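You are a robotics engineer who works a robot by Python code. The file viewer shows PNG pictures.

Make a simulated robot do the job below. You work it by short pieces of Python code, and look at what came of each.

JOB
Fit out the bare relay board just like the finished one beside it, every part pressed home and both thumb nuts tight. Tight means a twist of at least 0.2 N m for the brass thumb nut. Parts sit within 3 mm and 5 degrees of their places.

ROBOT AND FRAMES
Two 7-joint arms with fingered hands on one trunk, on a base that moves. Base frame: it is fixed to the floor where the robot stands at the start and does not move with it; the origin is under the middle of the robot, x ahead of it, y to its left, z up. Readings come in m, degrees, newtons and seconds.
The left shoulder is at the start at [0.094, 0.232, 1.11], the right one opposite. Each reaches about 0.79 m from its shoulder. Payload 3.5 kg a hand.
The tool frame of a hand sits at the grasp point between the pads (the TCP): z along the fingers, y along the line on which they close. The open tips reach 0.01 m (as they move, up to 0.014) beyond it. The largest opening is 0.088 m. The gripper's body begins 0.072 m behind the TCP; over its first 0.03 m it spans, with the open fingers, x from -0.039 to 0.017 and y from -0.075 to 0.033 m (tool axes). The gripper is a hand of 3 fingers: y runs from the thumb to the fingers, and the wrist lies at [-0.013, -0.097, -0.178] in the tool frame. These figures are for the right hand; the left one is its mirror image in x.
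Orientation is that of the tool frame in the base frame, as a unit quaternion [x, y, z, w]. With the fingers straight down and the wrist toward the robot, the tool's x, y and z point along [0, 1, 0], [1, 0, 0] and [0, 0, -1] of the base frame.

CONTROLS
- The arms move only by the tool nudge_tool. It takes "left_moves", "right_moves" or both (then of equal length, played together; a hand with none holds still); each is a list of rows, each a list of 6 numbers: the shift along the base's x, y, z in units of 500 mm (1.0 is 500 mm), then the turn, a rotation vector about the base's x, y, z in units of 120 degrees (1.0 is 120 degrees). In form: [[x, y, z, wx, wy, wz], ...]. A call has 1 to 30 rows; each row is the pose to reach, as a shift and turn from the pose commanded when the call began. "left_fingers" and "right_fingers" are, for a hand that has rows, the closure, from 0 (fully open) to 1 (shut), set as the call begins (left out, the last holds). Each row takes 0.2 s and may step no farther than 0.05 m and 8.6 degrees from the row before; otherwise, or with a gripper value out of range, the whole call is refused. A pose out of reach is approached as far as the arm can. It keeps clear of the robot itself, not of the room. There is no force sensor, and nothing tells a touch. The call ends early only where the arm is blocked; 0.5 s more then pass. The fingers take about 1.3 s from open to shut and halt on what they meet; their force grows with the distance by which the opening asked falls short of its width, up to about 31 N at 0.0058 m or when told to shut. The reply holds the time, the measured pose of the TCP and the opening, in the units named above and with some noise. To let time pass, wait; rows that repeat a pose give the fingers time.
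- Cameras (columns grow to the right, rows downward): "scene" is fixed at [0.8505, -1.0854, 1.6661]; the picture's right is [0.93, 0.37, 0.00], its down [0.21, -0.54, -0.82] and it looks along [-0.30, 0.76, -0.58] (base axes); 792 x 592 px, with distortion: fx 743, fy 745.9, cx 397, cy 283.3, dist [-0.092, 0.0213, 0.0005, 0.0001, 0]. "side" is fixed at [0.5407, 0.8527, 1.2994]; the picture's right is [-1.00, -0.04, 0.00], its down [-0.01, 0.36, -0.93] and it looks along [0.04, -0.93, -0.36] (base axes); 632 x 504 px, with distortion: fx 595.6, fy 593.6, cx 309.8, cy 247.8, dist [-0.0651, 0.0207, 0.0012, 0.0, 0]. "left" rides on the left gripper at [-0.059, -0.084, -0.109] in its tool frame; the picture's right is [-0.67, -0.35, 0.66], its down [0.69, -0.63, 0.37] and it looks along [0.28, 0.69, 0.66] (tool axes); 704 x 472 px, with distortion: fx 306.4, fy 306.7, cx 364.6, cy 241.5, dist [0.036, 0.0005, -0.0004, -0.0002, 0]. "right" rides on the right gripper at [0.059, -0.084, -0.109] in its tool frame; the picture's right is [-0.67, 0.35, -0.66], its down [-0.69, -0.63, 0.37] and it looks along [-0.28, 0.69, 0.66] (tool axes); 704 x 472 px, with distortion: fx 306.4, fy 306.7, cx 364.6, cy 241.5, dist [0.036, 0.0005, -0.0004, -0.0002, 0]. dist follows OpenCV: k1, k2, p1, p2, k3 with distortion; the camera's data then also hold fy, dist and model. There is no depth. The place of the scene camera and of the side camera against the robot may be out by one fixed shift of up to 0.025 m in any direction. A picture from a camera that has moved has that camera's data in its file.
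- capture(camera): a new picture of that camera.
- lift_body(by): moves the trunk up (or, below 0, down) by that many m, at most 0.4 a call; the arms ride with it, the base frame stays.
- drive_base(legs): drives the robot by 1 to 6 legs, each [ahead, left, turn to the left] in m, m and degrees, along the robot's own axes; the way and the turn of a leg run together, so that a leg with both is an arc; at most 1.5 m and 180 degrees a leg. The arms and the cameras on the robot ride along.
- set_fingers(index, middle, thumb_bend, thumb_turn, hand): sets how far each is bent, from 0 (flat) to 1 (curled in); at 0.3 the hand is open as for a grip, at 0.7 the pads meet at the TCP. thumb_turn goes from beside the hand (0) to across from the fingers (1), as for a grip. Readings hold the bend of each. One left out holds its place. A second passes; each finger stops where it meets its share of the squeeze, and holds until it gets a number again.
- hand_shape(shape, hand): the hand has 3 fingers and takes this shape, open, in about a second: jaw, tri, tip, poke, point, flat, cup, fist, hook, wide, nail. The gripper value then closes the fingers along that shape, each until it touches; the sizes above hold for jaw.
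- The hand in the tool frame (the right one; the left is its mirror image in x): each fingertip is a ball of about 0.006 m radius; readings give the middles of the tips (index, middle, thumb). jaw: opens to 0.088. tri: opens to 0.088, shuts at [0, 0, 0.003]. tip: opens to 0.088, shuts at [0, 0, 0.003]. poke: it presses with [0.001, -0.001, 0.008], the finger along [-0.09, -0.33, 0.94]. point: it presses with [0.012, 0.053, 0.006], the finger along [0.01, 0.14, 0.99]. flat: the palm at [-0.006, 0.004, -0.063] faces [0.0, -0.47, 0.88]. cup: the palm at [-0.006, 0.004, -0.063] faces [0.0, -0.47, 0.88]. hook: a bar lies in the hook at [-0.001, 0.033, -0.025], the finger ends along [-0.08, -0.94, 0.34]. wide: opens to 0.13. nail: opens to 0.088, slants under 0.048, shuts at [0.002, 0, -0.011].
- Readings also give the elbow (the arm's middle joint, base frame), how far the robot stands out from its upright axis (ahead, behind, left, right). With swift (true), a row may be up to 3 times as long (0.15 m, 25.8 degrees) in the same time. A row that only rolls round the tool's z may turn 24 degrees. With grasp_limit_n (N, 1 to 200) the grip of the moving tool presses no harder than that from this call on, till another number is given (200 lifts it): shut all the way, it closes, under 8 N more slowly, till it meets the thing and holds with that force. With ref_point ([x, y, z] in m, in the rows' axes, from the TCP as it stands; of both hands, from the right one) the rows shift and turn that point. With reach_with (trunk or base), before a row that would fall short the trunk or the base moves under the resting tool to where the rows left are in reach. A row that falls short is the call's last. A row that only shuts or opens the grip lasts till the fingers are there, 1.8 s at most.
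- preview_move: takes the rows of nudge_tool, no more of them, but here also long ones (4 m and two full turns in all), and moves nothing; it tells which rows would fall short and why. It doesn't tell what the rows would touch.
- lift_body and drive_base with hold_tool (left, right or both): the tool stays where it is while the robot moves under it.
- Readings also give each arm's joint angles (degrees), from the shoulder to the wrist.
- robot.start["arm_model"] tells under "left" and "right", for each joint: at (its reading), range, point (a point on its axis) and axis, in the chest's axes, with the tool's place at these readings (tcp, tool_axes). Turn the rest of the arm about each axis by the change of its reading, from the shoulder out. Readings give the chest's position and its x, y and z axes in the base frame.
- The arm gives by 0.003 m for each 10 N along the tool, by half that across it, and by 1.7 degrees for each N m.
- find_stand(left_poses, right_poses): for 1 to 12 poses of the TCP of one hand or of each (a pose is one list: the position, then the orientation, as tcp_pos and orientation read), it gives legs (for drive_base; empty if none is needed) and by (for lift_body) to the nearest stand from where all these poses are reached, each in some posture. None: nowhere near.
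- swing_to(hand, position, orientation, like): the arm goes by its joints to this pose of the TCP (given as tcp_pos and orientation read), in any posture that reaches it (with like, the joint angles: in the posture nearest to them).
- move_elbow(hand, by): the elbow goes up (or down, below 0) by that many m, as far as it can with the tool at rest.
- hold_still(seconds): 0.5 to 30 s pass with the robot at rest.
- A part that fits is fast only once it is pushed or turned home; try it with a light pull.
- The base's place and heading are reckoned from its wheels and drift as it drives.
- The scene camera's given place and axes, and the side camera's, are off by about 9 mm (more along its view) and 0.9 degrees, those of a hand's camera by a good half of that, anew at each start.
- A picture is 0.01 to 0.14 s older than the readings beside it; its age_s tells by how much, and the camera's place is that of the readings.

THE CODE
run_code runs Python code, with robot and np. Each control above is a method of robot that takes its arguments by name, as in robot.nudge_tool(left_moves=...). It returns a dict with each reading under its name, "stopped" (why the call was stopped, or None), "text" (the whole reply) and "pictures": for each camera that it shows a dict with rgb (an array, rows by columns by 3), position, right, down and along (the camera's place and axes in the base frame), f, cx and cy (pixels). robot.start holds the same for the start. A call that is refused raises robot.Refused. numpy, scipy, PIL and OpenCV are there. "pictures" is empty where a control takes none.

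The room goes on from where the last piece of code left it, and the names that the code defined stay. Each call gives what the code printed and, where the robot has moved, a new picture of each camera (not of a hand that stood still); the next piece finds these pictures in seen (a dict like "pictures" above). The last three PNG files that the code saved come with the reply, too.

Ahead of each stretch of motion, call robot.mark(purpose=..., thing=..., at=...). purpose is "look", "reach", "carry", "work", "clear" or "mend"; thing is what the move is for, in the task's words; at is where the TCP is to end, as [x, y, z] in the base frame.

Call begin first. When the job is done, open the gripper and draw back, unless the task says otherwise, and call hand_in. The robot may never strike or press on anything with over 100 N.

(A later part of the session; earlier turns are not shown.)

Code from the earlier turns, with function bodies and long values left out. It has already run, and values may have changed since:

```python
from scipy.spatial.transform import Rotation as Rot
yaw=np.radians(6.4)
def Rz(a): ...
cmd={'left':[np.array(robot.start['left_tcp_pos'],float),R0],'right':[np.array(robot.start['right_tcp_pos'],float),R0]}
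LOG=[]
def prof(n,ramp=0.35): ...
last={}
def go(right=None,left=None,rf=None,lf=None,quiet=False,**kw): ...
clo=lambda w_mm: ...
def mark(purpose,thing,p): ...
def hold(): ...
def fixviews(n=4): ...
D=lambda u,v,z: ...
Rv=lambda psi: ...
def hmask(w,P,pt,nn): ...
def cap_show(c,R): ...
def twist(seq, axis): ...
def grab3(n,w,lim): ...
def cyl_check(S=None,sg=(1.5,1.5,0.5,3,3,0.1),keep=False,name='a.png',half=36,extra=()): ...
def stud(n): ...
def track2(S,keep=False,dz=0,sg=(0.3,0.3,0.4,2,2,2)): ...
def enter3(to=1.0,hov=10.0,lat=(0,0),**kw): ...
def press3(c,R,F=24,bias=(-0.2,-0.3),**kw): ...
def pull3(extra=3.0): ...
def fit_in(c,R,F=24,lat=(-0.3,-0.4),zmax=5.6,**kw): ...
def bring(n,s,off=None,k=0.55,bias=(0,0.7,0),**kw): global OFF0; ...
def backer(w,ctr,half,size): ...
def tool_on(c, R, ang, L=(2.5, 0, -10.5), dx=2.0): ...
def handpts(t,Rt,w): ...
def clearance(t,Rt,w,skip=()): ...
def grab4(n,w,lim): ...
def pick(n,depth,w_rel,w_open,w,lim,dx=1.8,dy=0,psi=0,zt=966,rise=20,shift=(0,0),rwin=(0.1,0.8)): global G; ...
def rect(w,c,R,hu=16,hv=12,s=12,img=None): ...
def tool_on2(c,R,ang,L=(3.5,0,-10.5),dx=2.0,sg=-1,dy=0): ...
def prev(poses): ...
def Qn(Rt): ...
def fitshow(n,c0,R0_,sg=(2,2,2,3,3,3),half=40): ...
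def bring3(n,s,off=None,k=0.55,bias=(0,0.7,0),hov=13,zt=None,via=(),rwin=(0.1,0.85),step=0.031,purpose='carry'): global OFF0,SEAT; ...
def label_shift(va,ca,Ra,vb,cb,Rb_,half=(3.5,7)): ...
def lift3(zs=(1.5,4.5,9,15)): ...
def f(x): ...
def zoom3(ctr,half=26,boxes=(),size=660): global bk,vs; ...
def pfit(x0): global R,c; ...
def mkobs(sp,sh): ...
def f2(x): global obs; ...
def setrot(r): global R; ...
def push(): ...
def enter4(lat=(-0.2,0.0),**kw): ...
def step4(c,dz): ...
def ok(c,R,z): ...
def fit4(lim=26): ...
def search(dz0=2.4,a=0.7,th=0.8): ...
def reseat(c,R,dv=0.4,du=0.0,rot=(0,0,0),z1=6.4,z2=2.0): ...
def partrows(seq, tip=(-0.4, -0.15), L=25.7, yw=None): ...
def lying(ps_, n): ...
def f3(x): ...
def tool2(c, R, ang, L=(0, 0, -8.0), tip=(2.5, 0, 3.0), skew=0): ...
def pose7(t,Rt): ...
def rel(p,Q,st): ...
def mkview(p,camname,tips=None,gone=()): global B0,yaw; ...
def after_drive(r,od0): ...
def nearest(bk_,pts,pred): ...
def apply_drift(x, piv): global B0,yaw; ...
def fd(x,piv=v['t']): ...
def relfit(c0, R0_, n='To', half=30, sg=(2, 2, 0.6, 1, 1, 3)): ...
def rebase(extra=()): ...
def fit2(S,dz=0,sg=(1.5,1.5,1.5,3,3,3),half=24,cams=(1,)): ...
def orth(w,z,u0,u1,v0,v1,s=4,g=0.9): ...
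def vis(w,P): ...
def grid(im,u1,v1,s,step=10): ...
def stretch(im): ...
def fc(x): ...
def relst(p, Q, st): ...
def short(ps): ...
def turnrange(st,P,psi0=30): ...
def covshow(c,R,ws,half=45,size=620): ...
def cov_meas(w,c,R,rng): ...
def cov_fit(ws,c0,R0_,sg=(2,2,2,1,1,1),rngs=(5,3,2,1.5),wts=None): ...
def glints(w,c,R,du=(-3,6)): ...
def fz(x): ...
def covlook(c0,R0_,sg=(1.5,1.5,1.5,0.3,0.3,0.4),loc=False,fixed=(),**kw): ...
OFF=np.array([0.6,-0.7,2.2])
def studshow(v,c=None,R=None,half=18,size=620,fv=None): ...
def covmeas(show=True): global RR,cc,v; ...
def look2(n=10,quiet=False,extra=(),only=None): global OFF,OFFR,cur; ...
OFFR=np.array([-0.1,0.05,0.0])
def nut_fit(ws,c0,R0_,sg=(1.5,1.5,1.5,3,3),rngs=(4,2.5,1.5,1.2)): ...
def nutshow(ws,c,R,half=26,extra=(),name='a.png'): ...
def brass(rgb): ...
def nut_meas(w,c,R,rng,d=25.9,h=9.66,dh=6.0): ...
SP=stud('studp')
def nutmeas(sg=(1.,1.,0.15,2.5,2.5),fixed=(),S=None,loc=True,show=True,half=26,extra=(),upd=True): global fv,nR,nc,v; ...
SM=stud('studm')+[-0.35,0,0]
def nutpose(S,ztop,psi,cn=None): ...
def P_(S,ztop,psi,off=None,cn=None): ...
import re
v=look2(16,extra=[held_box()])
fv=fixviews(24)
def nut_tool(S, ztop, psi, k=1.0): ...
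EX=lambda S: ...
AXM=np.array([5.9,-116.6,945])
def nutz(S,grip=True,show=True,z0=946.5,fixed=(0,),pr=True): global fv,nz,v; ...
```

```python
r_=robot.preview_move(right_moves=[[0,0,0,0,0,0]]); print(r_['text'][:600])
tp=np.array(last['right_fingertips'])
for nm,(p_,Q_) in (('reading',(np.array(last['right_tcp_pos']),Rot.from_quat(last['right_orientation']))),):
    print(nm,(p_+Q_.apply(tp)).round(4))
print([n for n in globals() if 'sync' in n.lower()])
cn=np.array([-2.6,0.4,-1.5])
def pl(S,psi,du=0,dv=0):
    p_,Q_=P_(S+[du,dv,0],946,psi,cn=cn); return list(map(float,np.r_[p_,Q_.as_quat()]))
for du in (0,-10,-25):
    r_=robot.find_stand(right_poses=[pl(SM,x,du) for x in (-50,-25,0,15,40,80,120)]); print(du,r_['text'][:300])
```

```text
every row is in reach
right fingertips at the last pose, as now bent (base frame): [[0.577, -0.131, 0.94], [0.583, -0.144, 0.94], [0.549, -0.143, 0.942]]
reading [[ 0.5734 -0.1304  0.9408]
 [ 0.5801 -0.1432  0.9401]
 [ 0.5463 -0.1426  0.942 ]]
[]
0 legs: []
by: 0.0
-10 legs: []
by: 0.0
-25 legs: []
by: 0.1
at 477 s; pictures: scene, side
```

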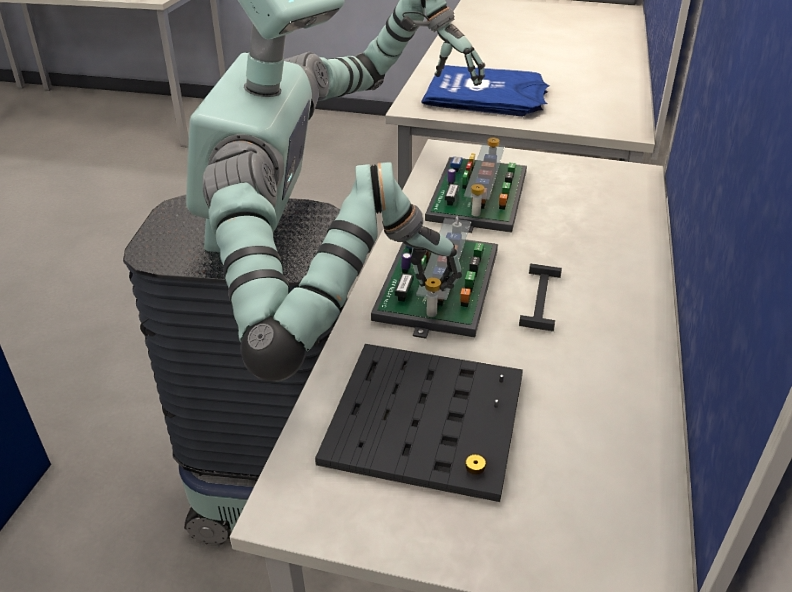

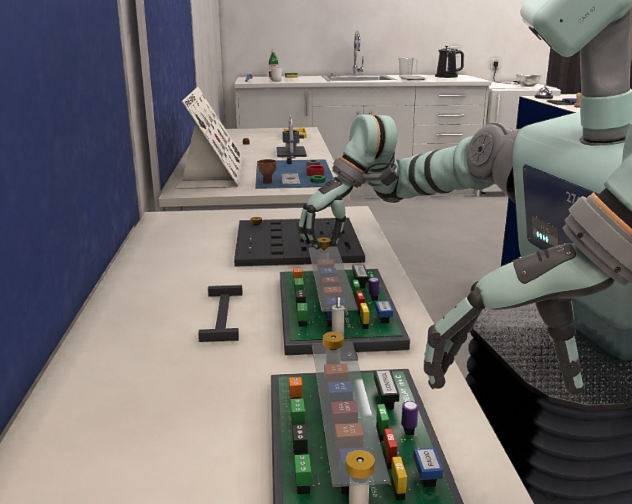

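```python
cmd['right']=[np.array(last['right_tcp_pos'])+[0.003,-0.0005,-0.0005],Rot.from_quat(last['right_orientation'])]
hd=np.array([np.cos(np.radians(15.2)),np.sin(np.radians(15.2)),0]); lf_=np.array([-hd[1],hd[0],0])
def rng_test(S,sh,hi=150,lo=-90):
    up=np.arange(15,hi+1,15); dn=np.arange(0,lo-1,-7.5); out=[]
    for arr in (up,np.r_[[60,100,80,60,45,30,22,15,7],dn]):
        seq=[(P_(S,946,x,cn=cn)[0]+sh,Qn(Rv(x))) for x in arr]; tx=prev(seq)
        m=re.search(r'fall short: row ([\d, ]+) \((.*?)\)',tx)
        out.append('all' if not m else '%s %s'%([arr[int(k)-1] for k in m.group(1).replace(' ','').split(',') if k],m.group(2)[:28]))
    return out
for a_,b_ in ((0,0),(0.03,0),(0.06,0),(0.09,0),(0.03,0.05),(0.0,0.08)):
    print(a_,b_,'m',rng_test(SM,hd*a_+lf_*b_))
for a_,b_ in ((0,0),(0.06,0)): print(a_,b_,'p',rng_test(SP,hd*a_+lf_*b_,hi=180))
```

```text
0 0 m ['[np.int64(15), np.int64(150)] row 1: joint 4 at its end (1', '[np.float64(15.0), np.float64(7.0), np.float64(0.0), np.float64(-7.5), np.float64(-15.0), np.float64(-22.5), np.float64(-30.0), np.float64(-37.5), np.float64(-45.0), np.float64(-52.5), np.float64(-60.0), np.float64(-67.5), np.float64(-75.0), np.float64(-82.5), np.float64(-90.0)] row 8: joint 4 at its end (1']
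0.03 0 m ['[np.int64(150)] row 10: joint 5 at its end (', '[np.float64(-67.5), np.float64(-75.0), np.float64(-82.5), np.float64(-90.0)] row 19: joint 3, 7 at its en']
0.06 0 m ['[np.int64(150)] row 10: joint 5 at its end (', '[np.float64(-82.5), np.float64(-90.0)] row 21: joint 3, 7 at its en']
0.09 0 m ['[np.int64(135), np.int64(150)] row 9: joint 5 at its end (1', '[np.float64(-90.0)] row 22: joint 3, 7 at its en']
0.03 0.05 m ['[np.int64(150)] row 10: joint 5 at its end (', '[np.float64(-75.0), np.float64(-82.5), np.float64(-90.0)] row 20: joint 3, 7 at its en']
0.0 0.08 m ['[np.int64(15), np.int64(30)] row 1: joint 4 at its end (1', '[np.float64(30.0), np.float64(22.0), np.float64(15.0), np.float64(7.0), np.float64(0.0), np.float64(-7.5), np.float64(-15.0), np.float64(-22.5), np.float64(-30.0), np.float64(-37.5), np.float64(-45.0), np.float64(-75.0), np.float64(-82.5), np.float64(-90.0)] row 6: joint 4 at its end (1']
0 0 p ['[np.int64(180)] row 12: joint 5 at its end (', '[np.float64(-82.5), np.float64(-90.0)] row 21: joint 5, 7 at its en']
0.06 0 p ['[np.int64(165), np.int64(180)] row 11: joint 5 at its end (', '[np.float64(-82.5), np.float64(-90.0)] row 21: joint 5, 7 at its en']
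at 477 s; pictures: scene, side
```

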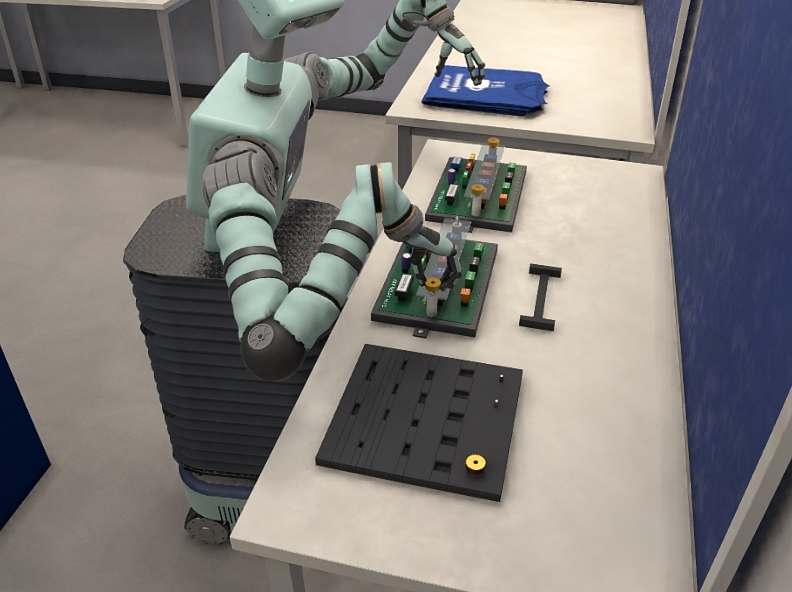

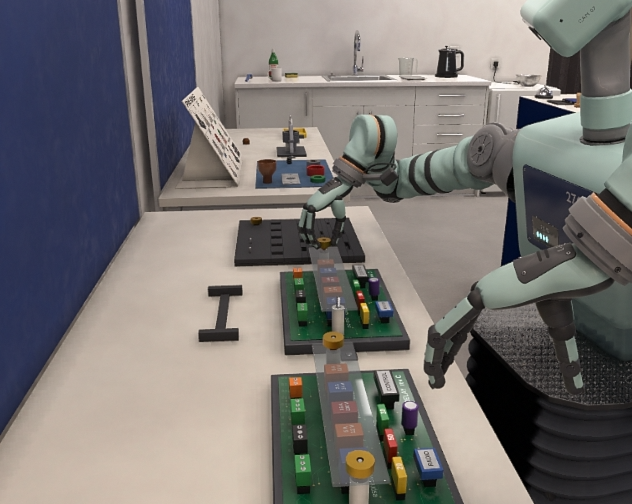

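```python
mark('work','brass thumb nut',v['t'])
p,Q=cmd['right']
go(right=[(p+D(-1.0,0,0.5),Q),(p+D(-2.0,0,1.0),Q)],rf=clo(42))
nutz(SM,grip=False,z0=947.6)
```

```text
t=477.9 stop None cmdB [   5.9 -111.6  944.4] err [ 2.1 -0.9  0.3] rot [-0.25  0.07  0.07] w 0.0378
psi 12.22 tool [   7.2 -113.6  945.5] off [ 1.3 -1.9  1.1] [-0.23 -0.16 -0.08] | z 947.78 [14, 21, 12, 68] | free [   5.5 -116.5  948. ] [-0.6  0.4] | in hand [-2.6 -2.3 -2.2] 0.0378 [[5.0, 25.3, 2.5], [-8.8, 25.9, 2.8], [1.0, -26.3, 1.7]]
at 478 s; pictures: scene, right, side, a.png
```

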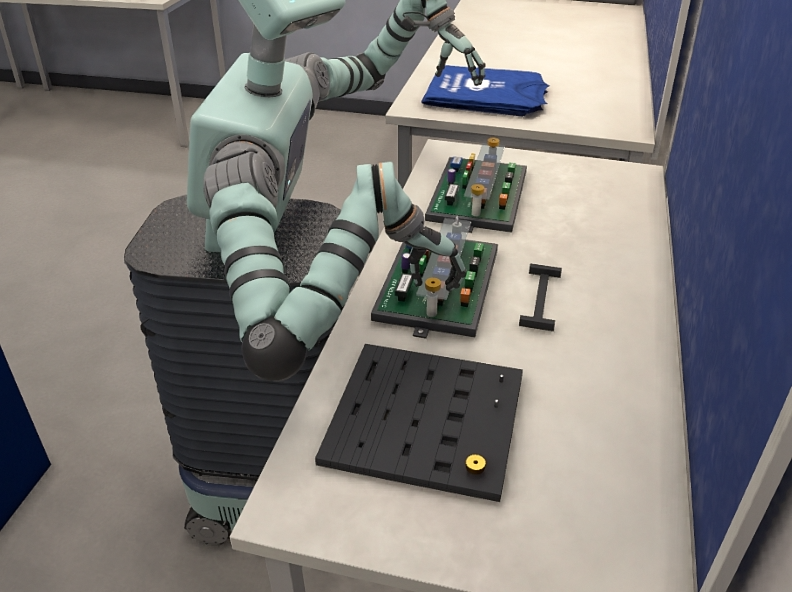

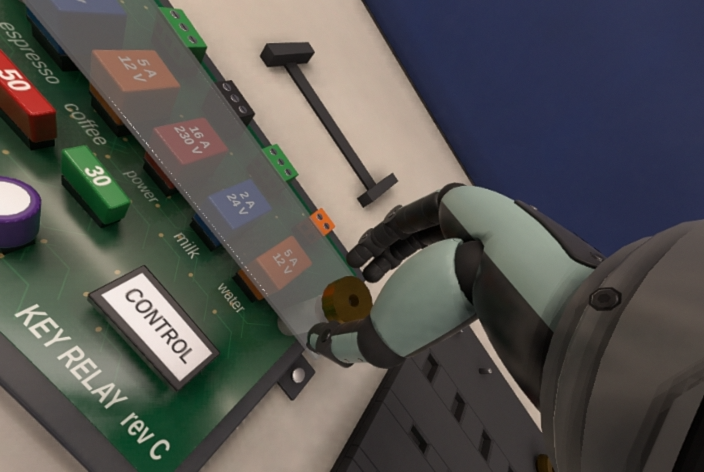

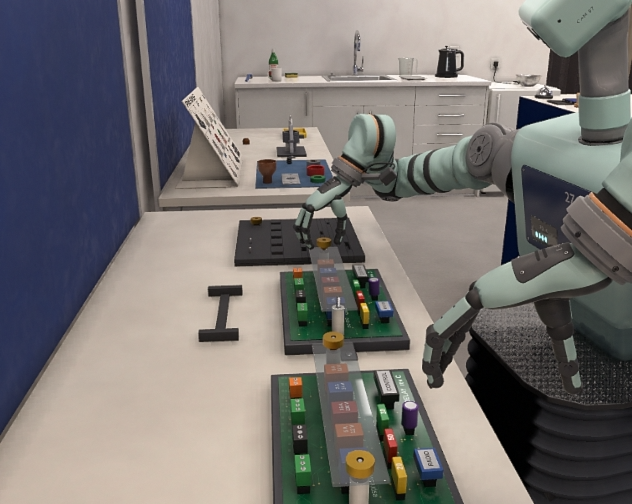

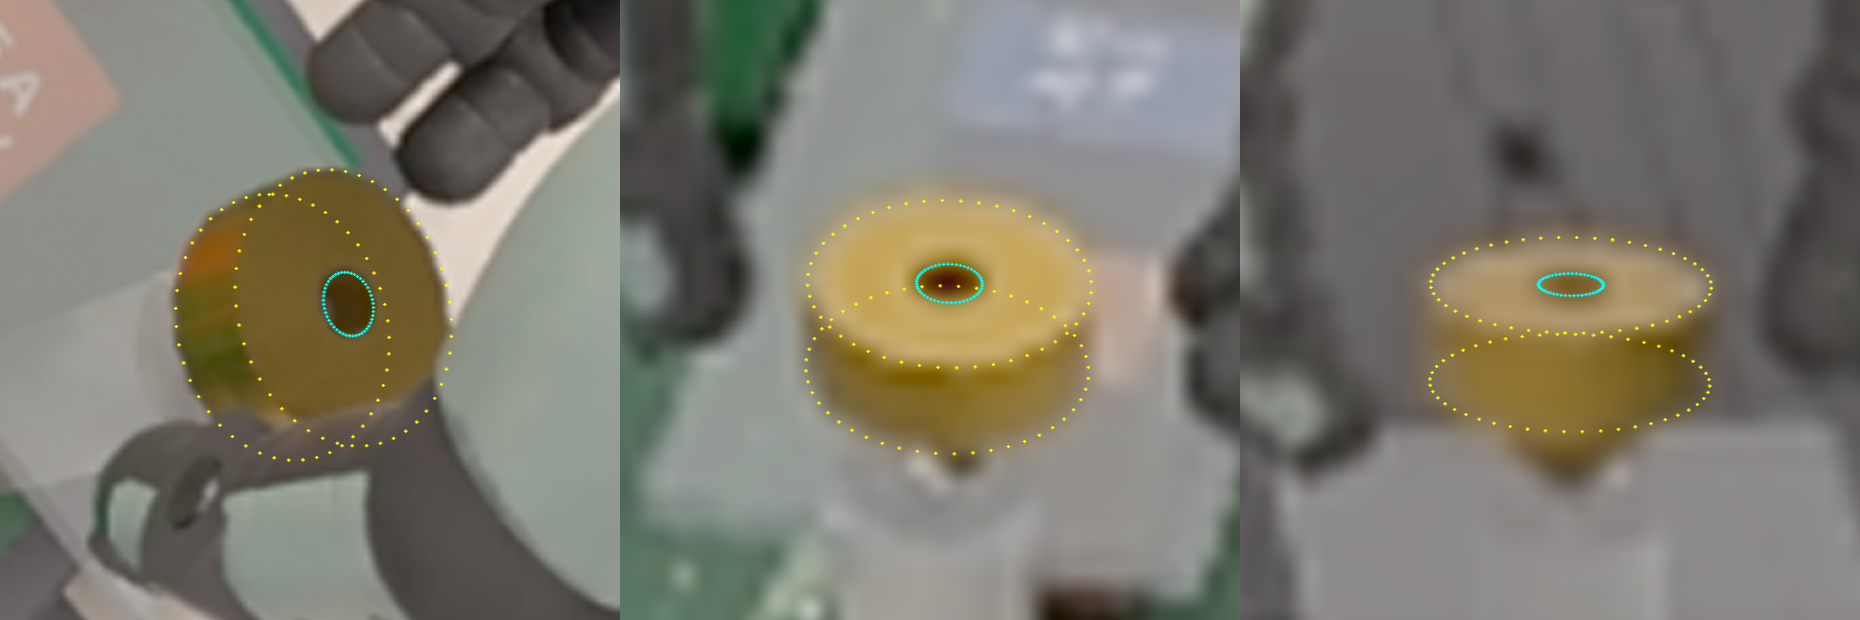

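```python
print([l for l in LOG[-1]['r']['text'].split('\n') if 'reach' in l])
r_=robot.drive_base(legs=[[-0.05,0,0]],hold_tool='right'); last.clear(); last.update(r_)
print(r_['stopped'],r_['robot x, y, heading'],r_['right_tcp_pos'],r_['right_joint angles'],r_['right_grip_width'])
print(robot.preview_move(right_moves=[[0,0,0,0,0,0]])['text']); print((np.array(last['right_tcp_pos'])+Rot.from_quat(last['right_orientation']).apply(np.array(last['right_fingertips']))).round(4))
print((cmd['right'][0]+cmd['right'][1].apply(np.array(last['right_fingertips']))).round(4))
NB=lambda S,z=948:[(np.r_[S[:2],z+1],np.eye(3),np.array([28,28,20.]))]
rebase(NB(SM))
nutz(SM,grip=False,z0=947.6)
```

```text
[]
None [0.0576, 0.0016, 15.0] [0.5647, -0.1394, 0.9442] [38.3, 61.7, -5.3, 134.2, 100.2, -125.4, 90.7] 0.041
every row is in reach
right fingertips at the last pose, as now bent (base frame): [[0.588, -0.127, 0.94], [0.593, -0.14, 0.94], [0.538, -0.149, 0.942]]
[[ 0.5883 -0.1264  0.941 ]
 [ 0.5937 -0.1394  0.9409]
 [ 0.5377 -0.148   0.942 ]]
[[ 0.5869 -0.127   0.9412]
 [ 0.5924 -0.14    0.9411]
 [ 0.5362 -0.1485  0.9422]]
located (242, 0.1) [-2.17 -0.4  -0.91] [ 0.08 -0.06 -0.05]
[ 0.5474 -0.0289  0.8704] 6.226592729604405
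psi 12.31 tool [   5.3 -113.4  945. ] off [ 1.5 -1.4  0.6] [-0.26 -0.06  0.06] | z 947.75 [12, 28, 10, 72] | free [   5.5 -116.4  948. ] [-0.8  1. ] | in hand [-3.1 -0.4 -2.7] 0.041 [[4.8, 26.6, 2.3], [-9.3, 27.6, 2.5], [0.5, -28.3, 3.1]]
at 479 s; pictures: scene, right, left, side, a.png
```

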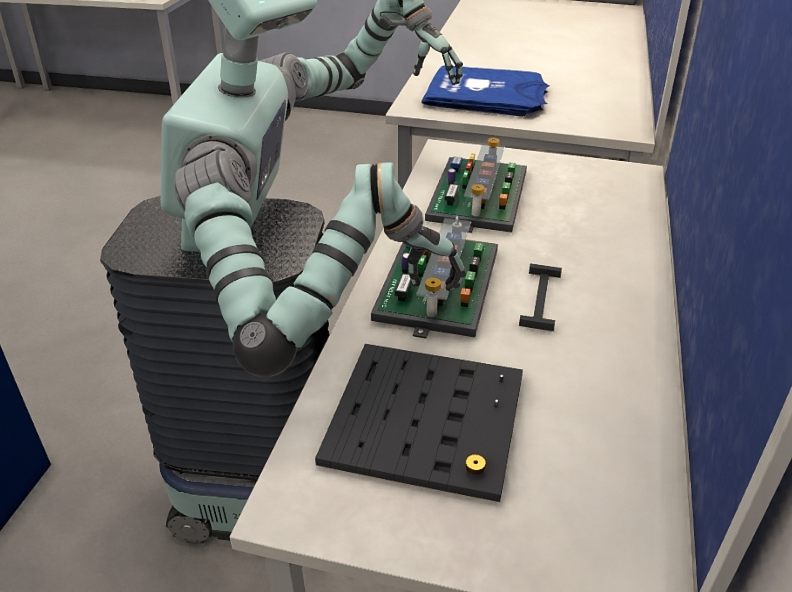

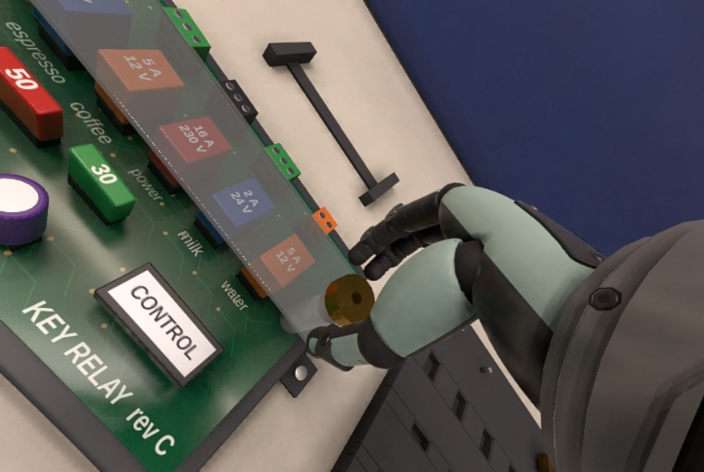

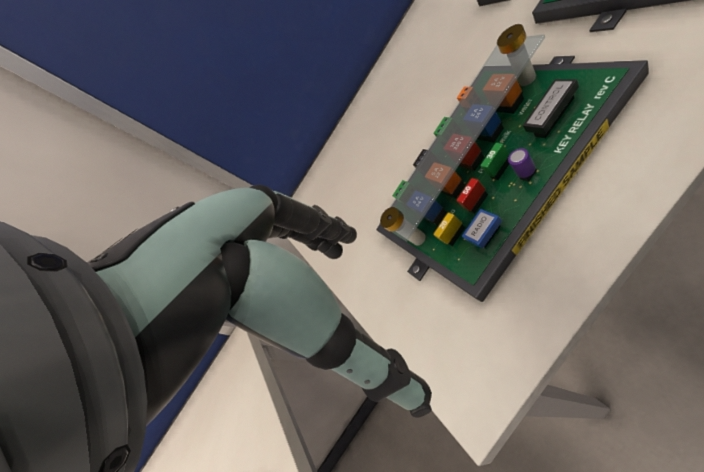

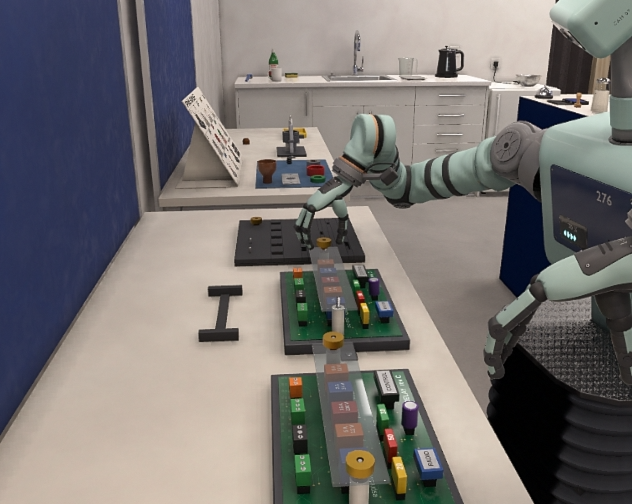

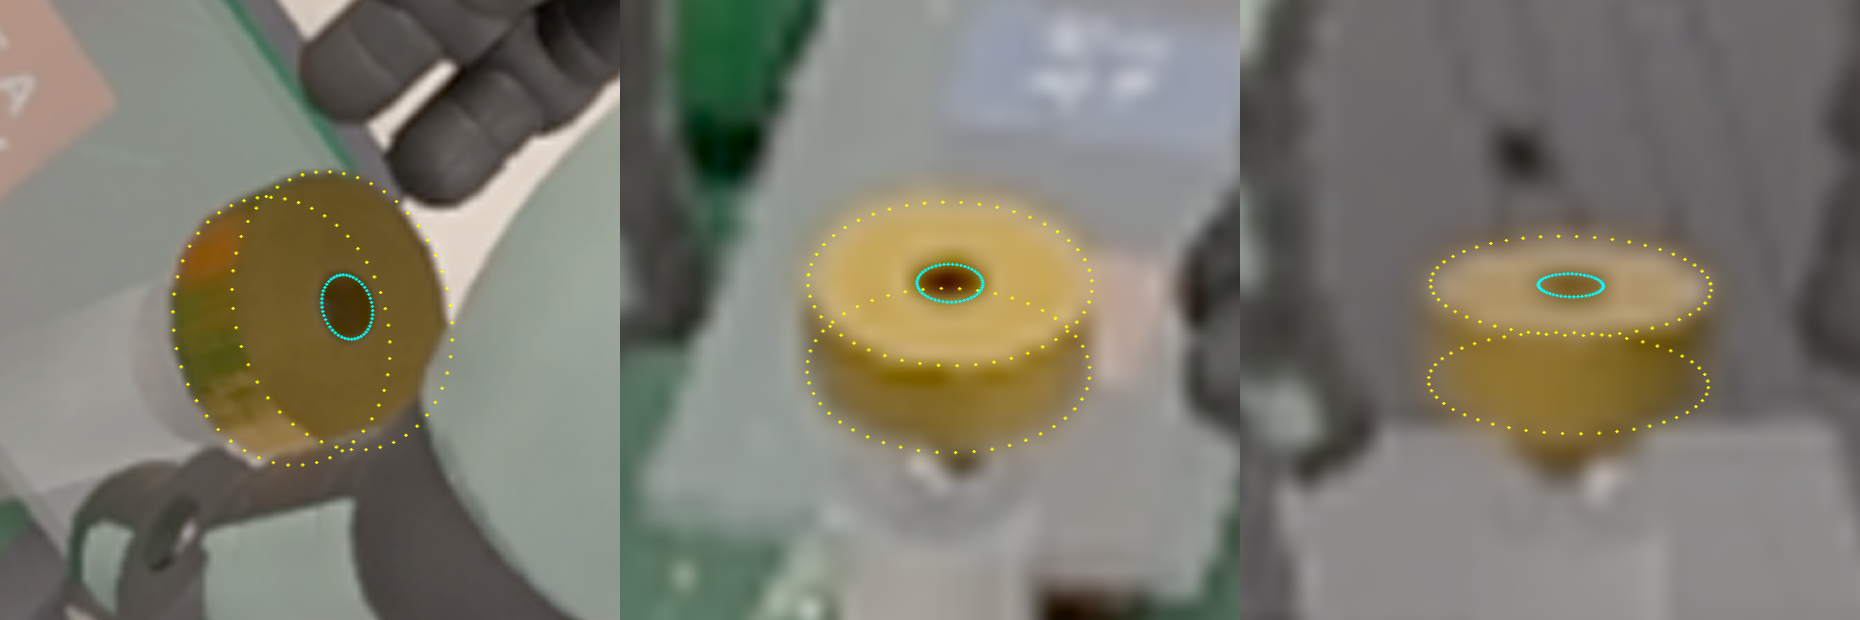

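```python
CN=np.array([-2.7,0.2,-1.6])
def arc(S,psi0,psi1,z0,z1,off0,off1,rate=14,ramp=0.25,blend0=True):
    n=2
    while np.diff(np.r_[0,prof(n,ramp)]).max()*abs(psi1-psi0)>rate: n+=1
    p0,Q0=cmd['right']; pa,Qa=P_(S,z0,psi0,off=np.array(off0),cn=CN); dp=p0-pa; dr=(Qa.inv()*Q0).as_rotvec(); out=[]
    for i,f in enumerate(prof(n,ramp)):
        p_,Q_=P_(S,z0+(z1-z0)*f,psi0+(psi1-psi0)*f,off=np.array(off0)*(1-f)+np.array(off1)*f,cn=CN); g=max(0,1-f*2)
        out.append((p_+dp*g,Q_*Rot.from_rotvec(dr*g)))
    return out
def psi_cmd(): Rt=Rz(yaw).T@cmd['right'][1].as_matrix(); return np.degrees(np.arctan2(Rt[1,1],Rt[0,1]))
def run(ps,**kw):
    tx=prev(ps); assert tx.startswith('every'),tx
    try: r=go(right=ps,**kw)
    except robot.Refused as e:
        print('refused:',str(e)[:150]); r=go(right=ps,swift=True,**kw)
    sh=[l for l in r['text'].split('\n') if 'out of reach' in l]; assert not sh,sh
    return r
O0=OFF.copy()
ps=arc(SM,psi_cmd(),125,947.8,947.8,O0,O0+[0.3,0,0],rate=16); print(len(ps))
run(ps); print(last['right_joint angles'])
nutz(SM,grip=False,z0=947.6)
```

```text
9
t=481.5 stop None cmdB [   1.7 -116.8  945.6] err [ 0.5 -0.4 -1.2] rot [0.05 0.25 0.46] w 0.041
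[52.9, 63.1, -17.4, 97.8, 162.8, -134.2, -20.3]
psi 125.27 tool [   3.9 -117.2  945.4] off [ 2.2 -0.3 -0.2] [0.24 0.06 0.27] | z 947.47 [31, 28, 27, 72] | free [   6.  -117.1  948.1] [-0.2 -0. ] | in hand [-2.1 -0.7 -2.1] 0.041 [[4.8, 26.6, 2.3], [-9.3, 27.6, 2.5], [0.5, -28.3, 3.1]]
at 482 s; pictures: scene, right, side, a.png
```

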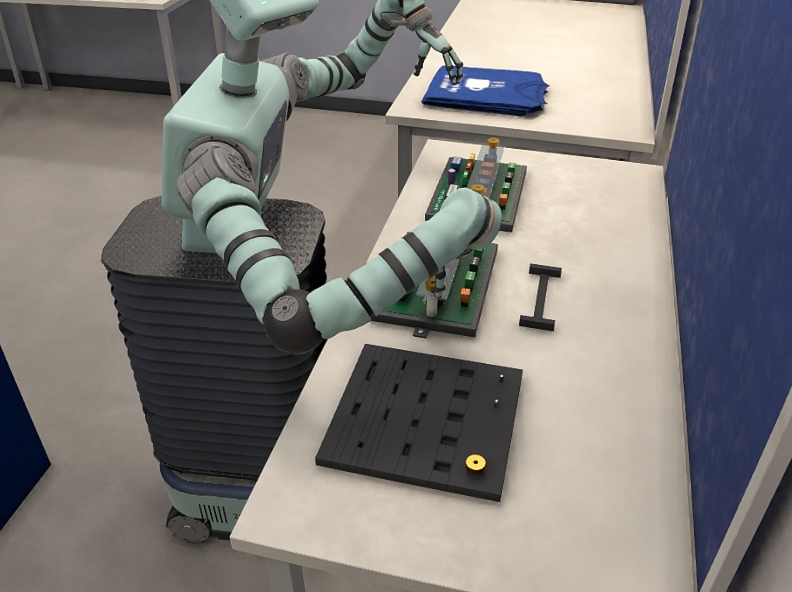

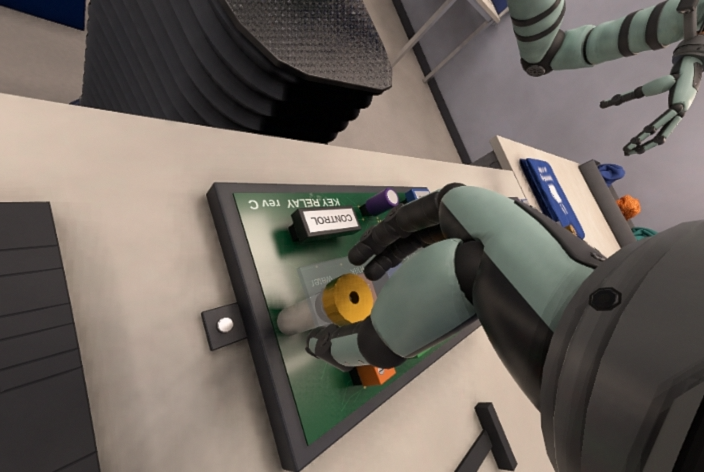

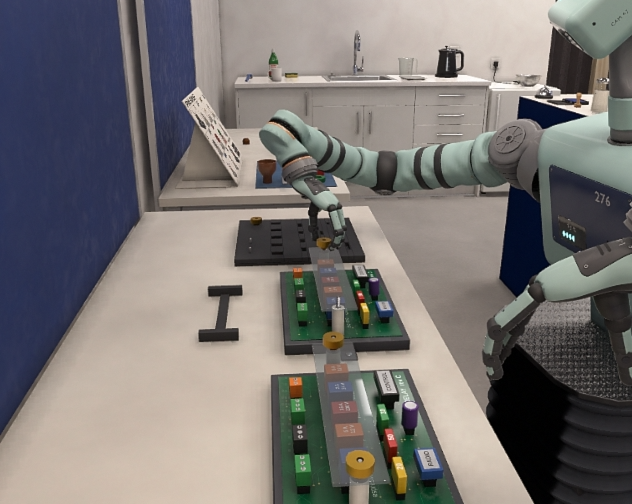

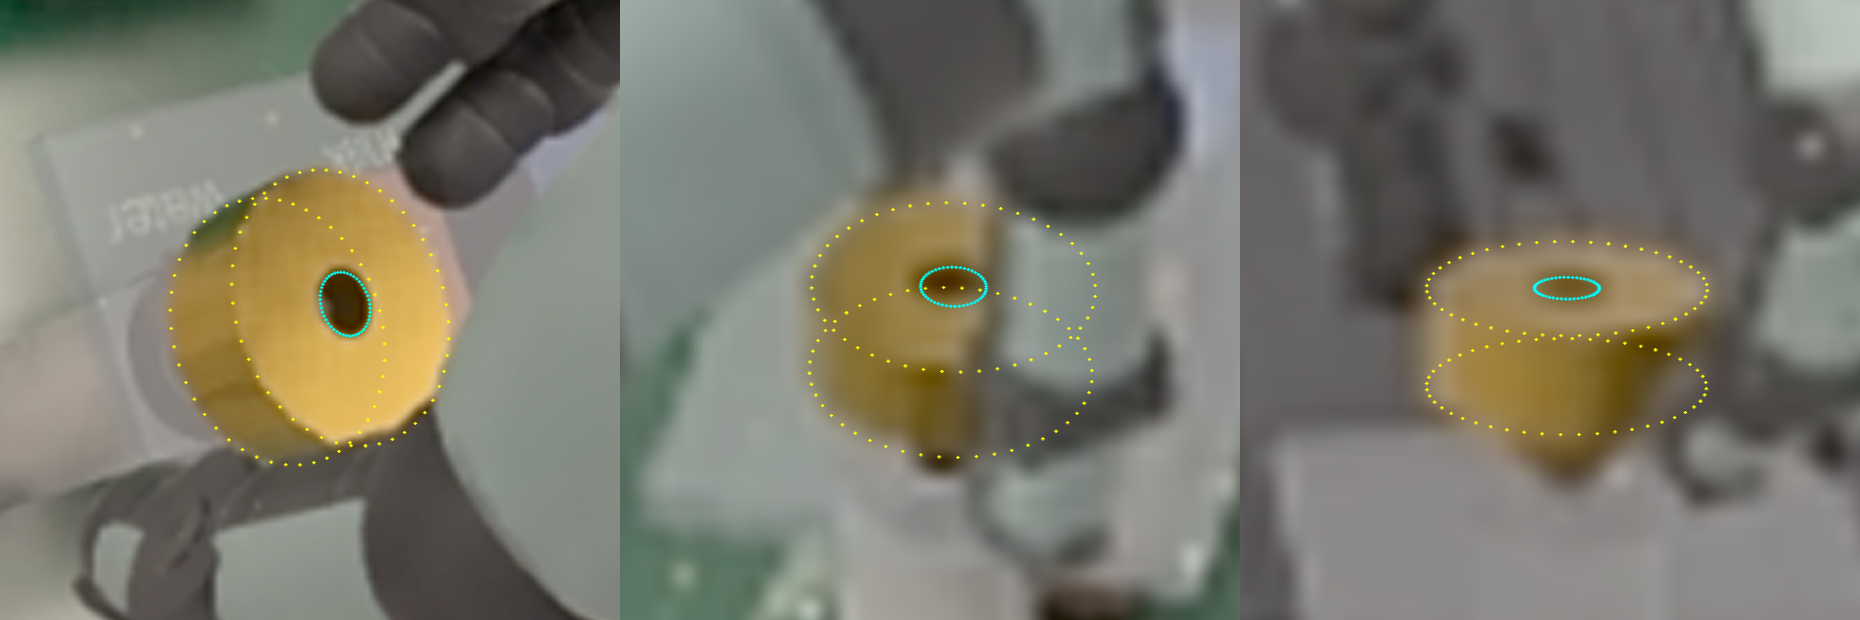

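```python
OHI=np.array([2.1,-0.3,-0.1]); OLO=np.array([1.2,-1.6,0.6])
go(right=hold(),rf=clo(17),grasp_limit_n=9)
run(arc(SM,125,-60,947.4,946.5,OHI,OLO,rate=12)); print(last['right_joint angles'])
nutz(SM,z0=947.0)
```

```text
t=482.8 stop None cmdB [   1.7 -116.8  945.6] err [ 0.8 -0.8 -0.9] rot [0.05 0.25 0.25] w 0.0206
Traceback (most recent call last):
  File "code281", line 3, in <module>
    run(arc(SM,125,-60,947.4,946.5,OHI,OLO,rate=12)); print(last['right_joint angles'])
    ~~~^^^^^^^^^^^^^^^^^^^^^^^^^^^^^^^^^^^^^^^^^^^^^
  File "code280", line 12, in run
    tx=prev(ps); assert tx.startswith('every'),tx
                        ~~~~~~~~~~~~~^^^^^^^^^
AssertionError: right hand would fall short: row 18, 19 (row 18: joint 5 at its end (1 is at the shoulder); short by 0.002 m and 169.0 degrees; another posture of the arm reaches the last pose; with reach_with the robot looks for a place from which the rows are in reach)
right fingertips at the last pose, as now bent (base frame): [[0.58, -0.15, 0.941], [0.57, -0.159, 0.941], [0.558, -0.127, 0.942]]
at 483 s; pictures: scene, right, side
```

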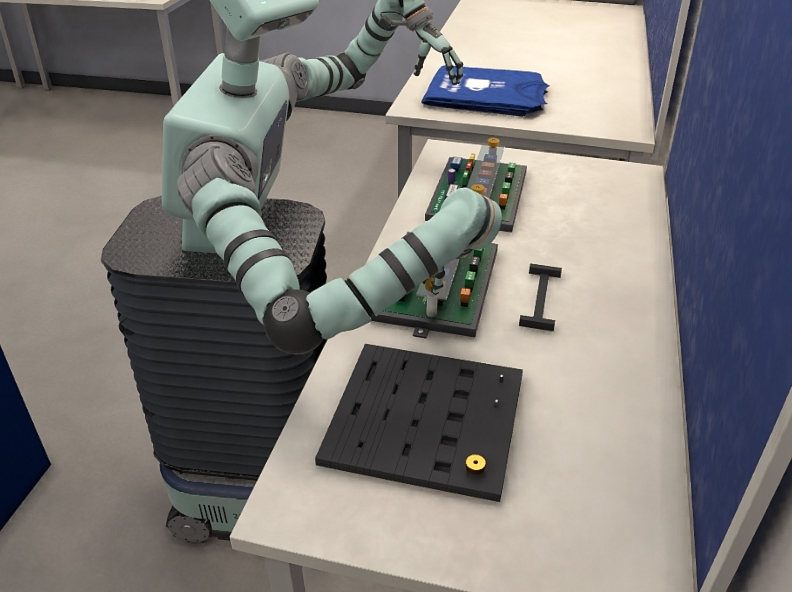

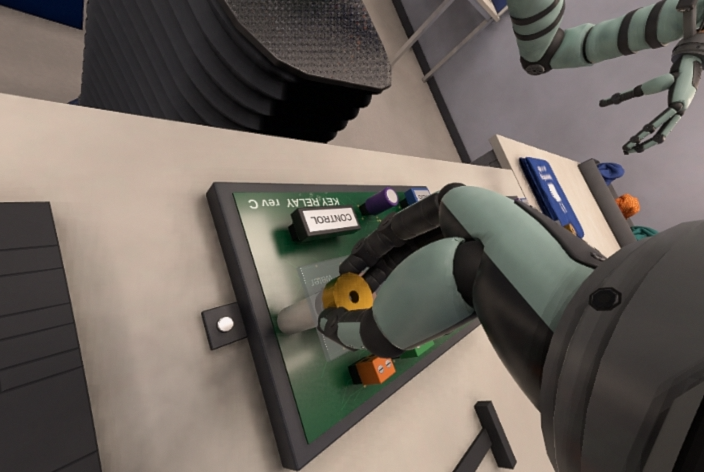

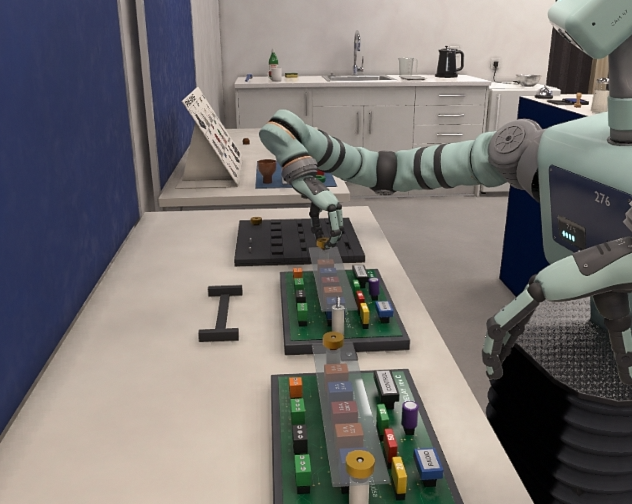

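```python
def rows_of(hand,poses):
    p0,Q0=cmd[hand]; out=[]; pv=np.zeros(3)
    for p,Q in poses:
        w_=(Q*Q0.inv()).as_rotvec(); a_=np.linalg.norm(w_)
        if a_>2:
            alt=w_-2*np.pi*w_/a_
            if np.linalg.norm(alt-pv)<np.linalg.norm(w_-pv): w_=alt
        pv=w_; out.append(list(map(float,np.r_[(np.array(p)-p0)/0.5,w_/np.radians(120)])))
    return out
run(arc(SM,125,-60,947.4,946.5,OHI,OLO,rate=12)); print(last['right_joint angles'])
nutz(SM,z0=947.0)
```

```text
t=487.3 stop None cmdB [   6.7 -113.4  944.3] err [ 1.6 -0.8  0.3] rot [-0.27  0.18  0.03] w 0.0189
[143.3, 62.5, -135.7, 125.9, 115.7, -92.4, 172.9]
psi -60.13 tool [   8.8 -115.3  944.8] off [ 2.1 -1.9  0.5] [-0.41  0.29 -0.13] | z 946.74 [23, 9, 2, 72] | free [   5.8 -116.2  947.1] [-0.3  1.9] | in hand [-3.1 -0.4 -1.9] 0.0189 [[4.0, 13.6, 2.9], [-9.1, 15.3, 2.8], [1.7, -17.2, 1.6]]
at 487 s; pictures: scene, right, side, a.png
```

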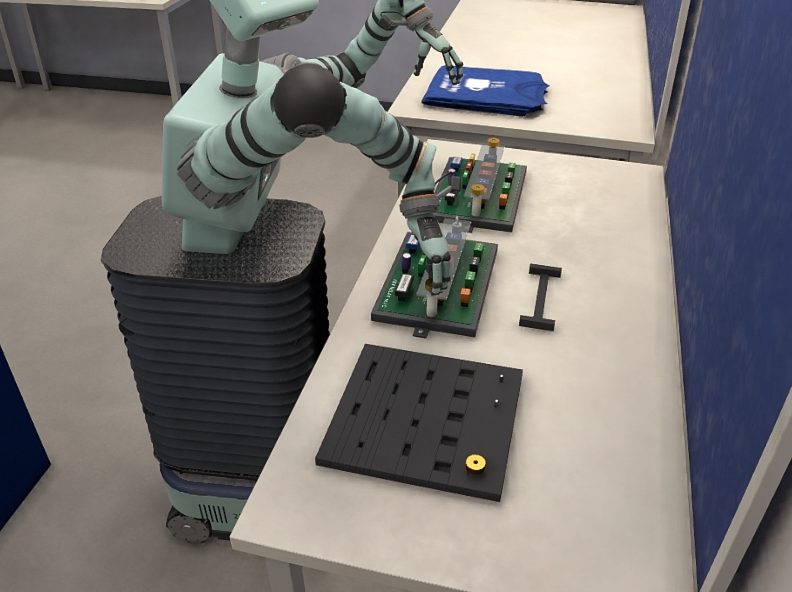

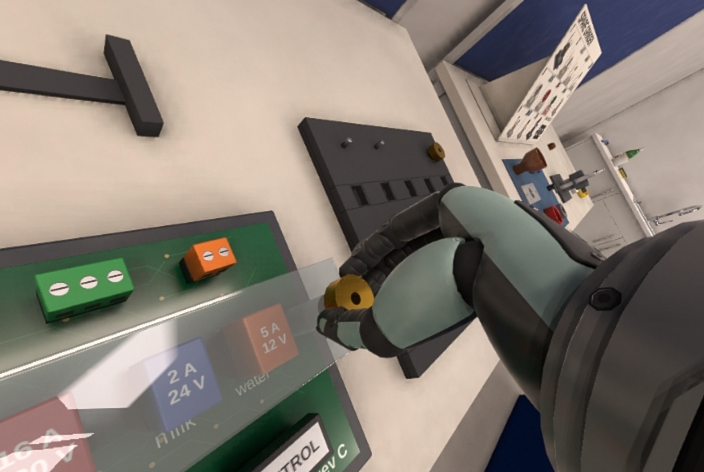

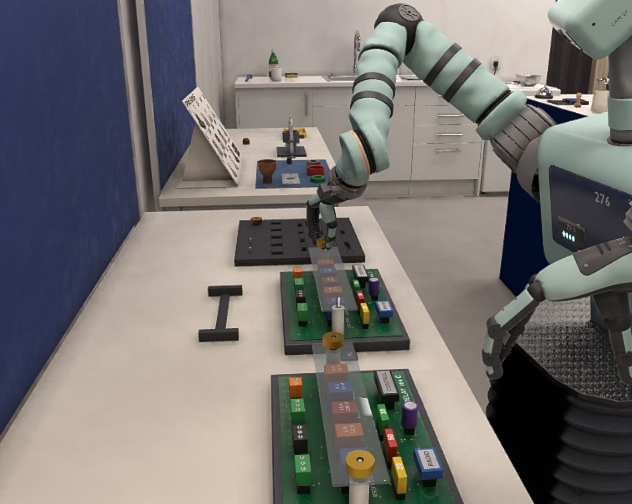

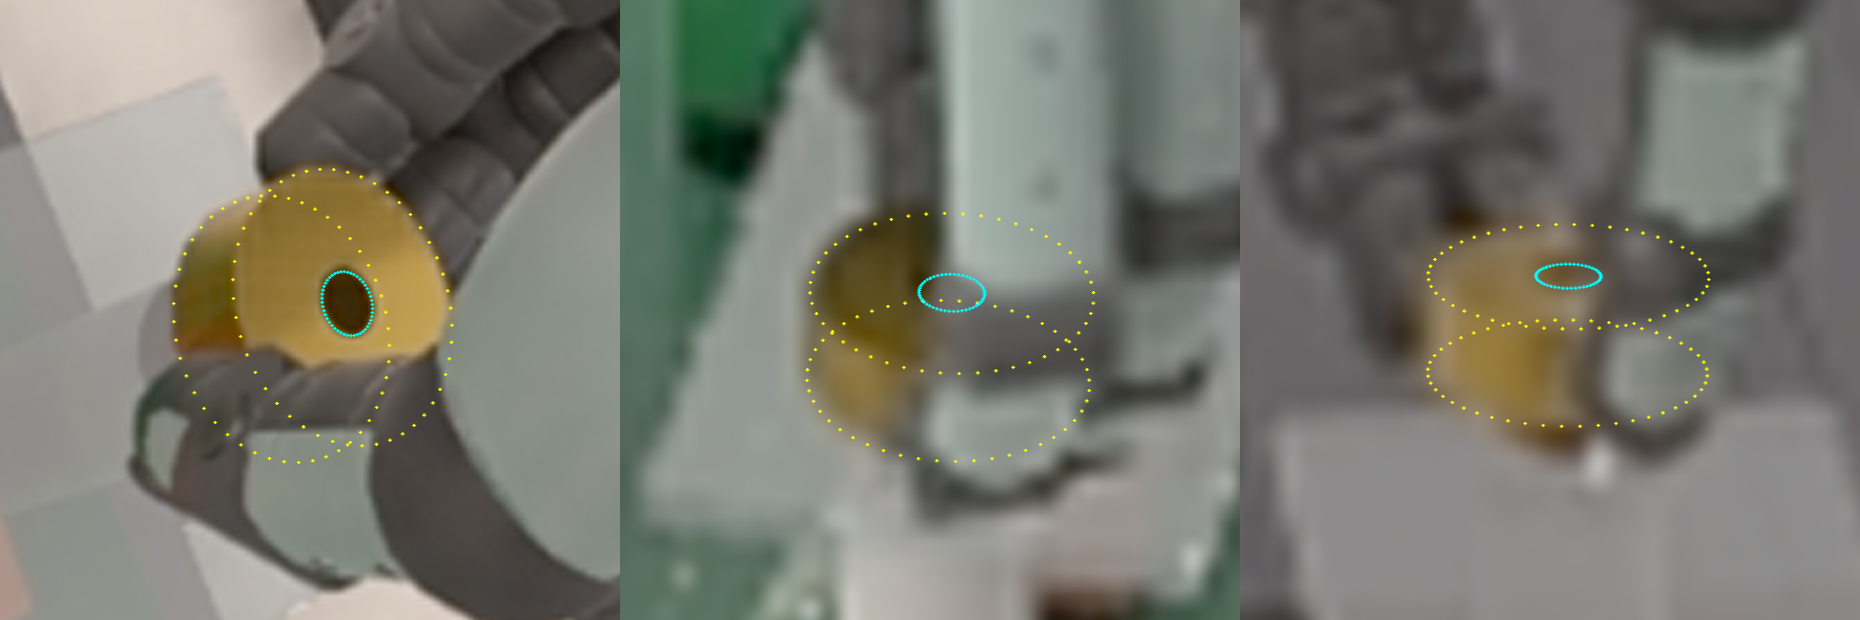

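```python
OLO=np.array([1.9,-1.8,0.5])
def back(S,hi,z,ohi,w=39):
    lo=psi_cmd(); return run(hold()+arc(S,lo,hi,z,z,OLO,ohi,rate=19),rf=clo(w),quiet=True)
back(SM,124,946.8,OHI); print(last['time_s'],last['right_joint angles'])
nutz(SM,grip=False,z0=946.8)
```

```text
491.4 [82.8, 84.4, -68.4, 99.7, 164.0, -97.3, -55.9]
psi 124.21 tool [   4.7 -119.1  946.3] off [ 3.3 -1.2  1. ] [ 0.24 -0.35  0.21] | z 947.22 [37, 29, 28, 67] | free [   6.1 -116.9  947.7] [ 0.7 -0.3] | in hand [-2.6  1.3 -0.9] 0.0391 [[5.7, 24.9, 2.8], [-9.0, 25.6, 2.7], [0.1, -25.8, 1.7]]
at 491 s; pictures: scene, right, side, a.png
```

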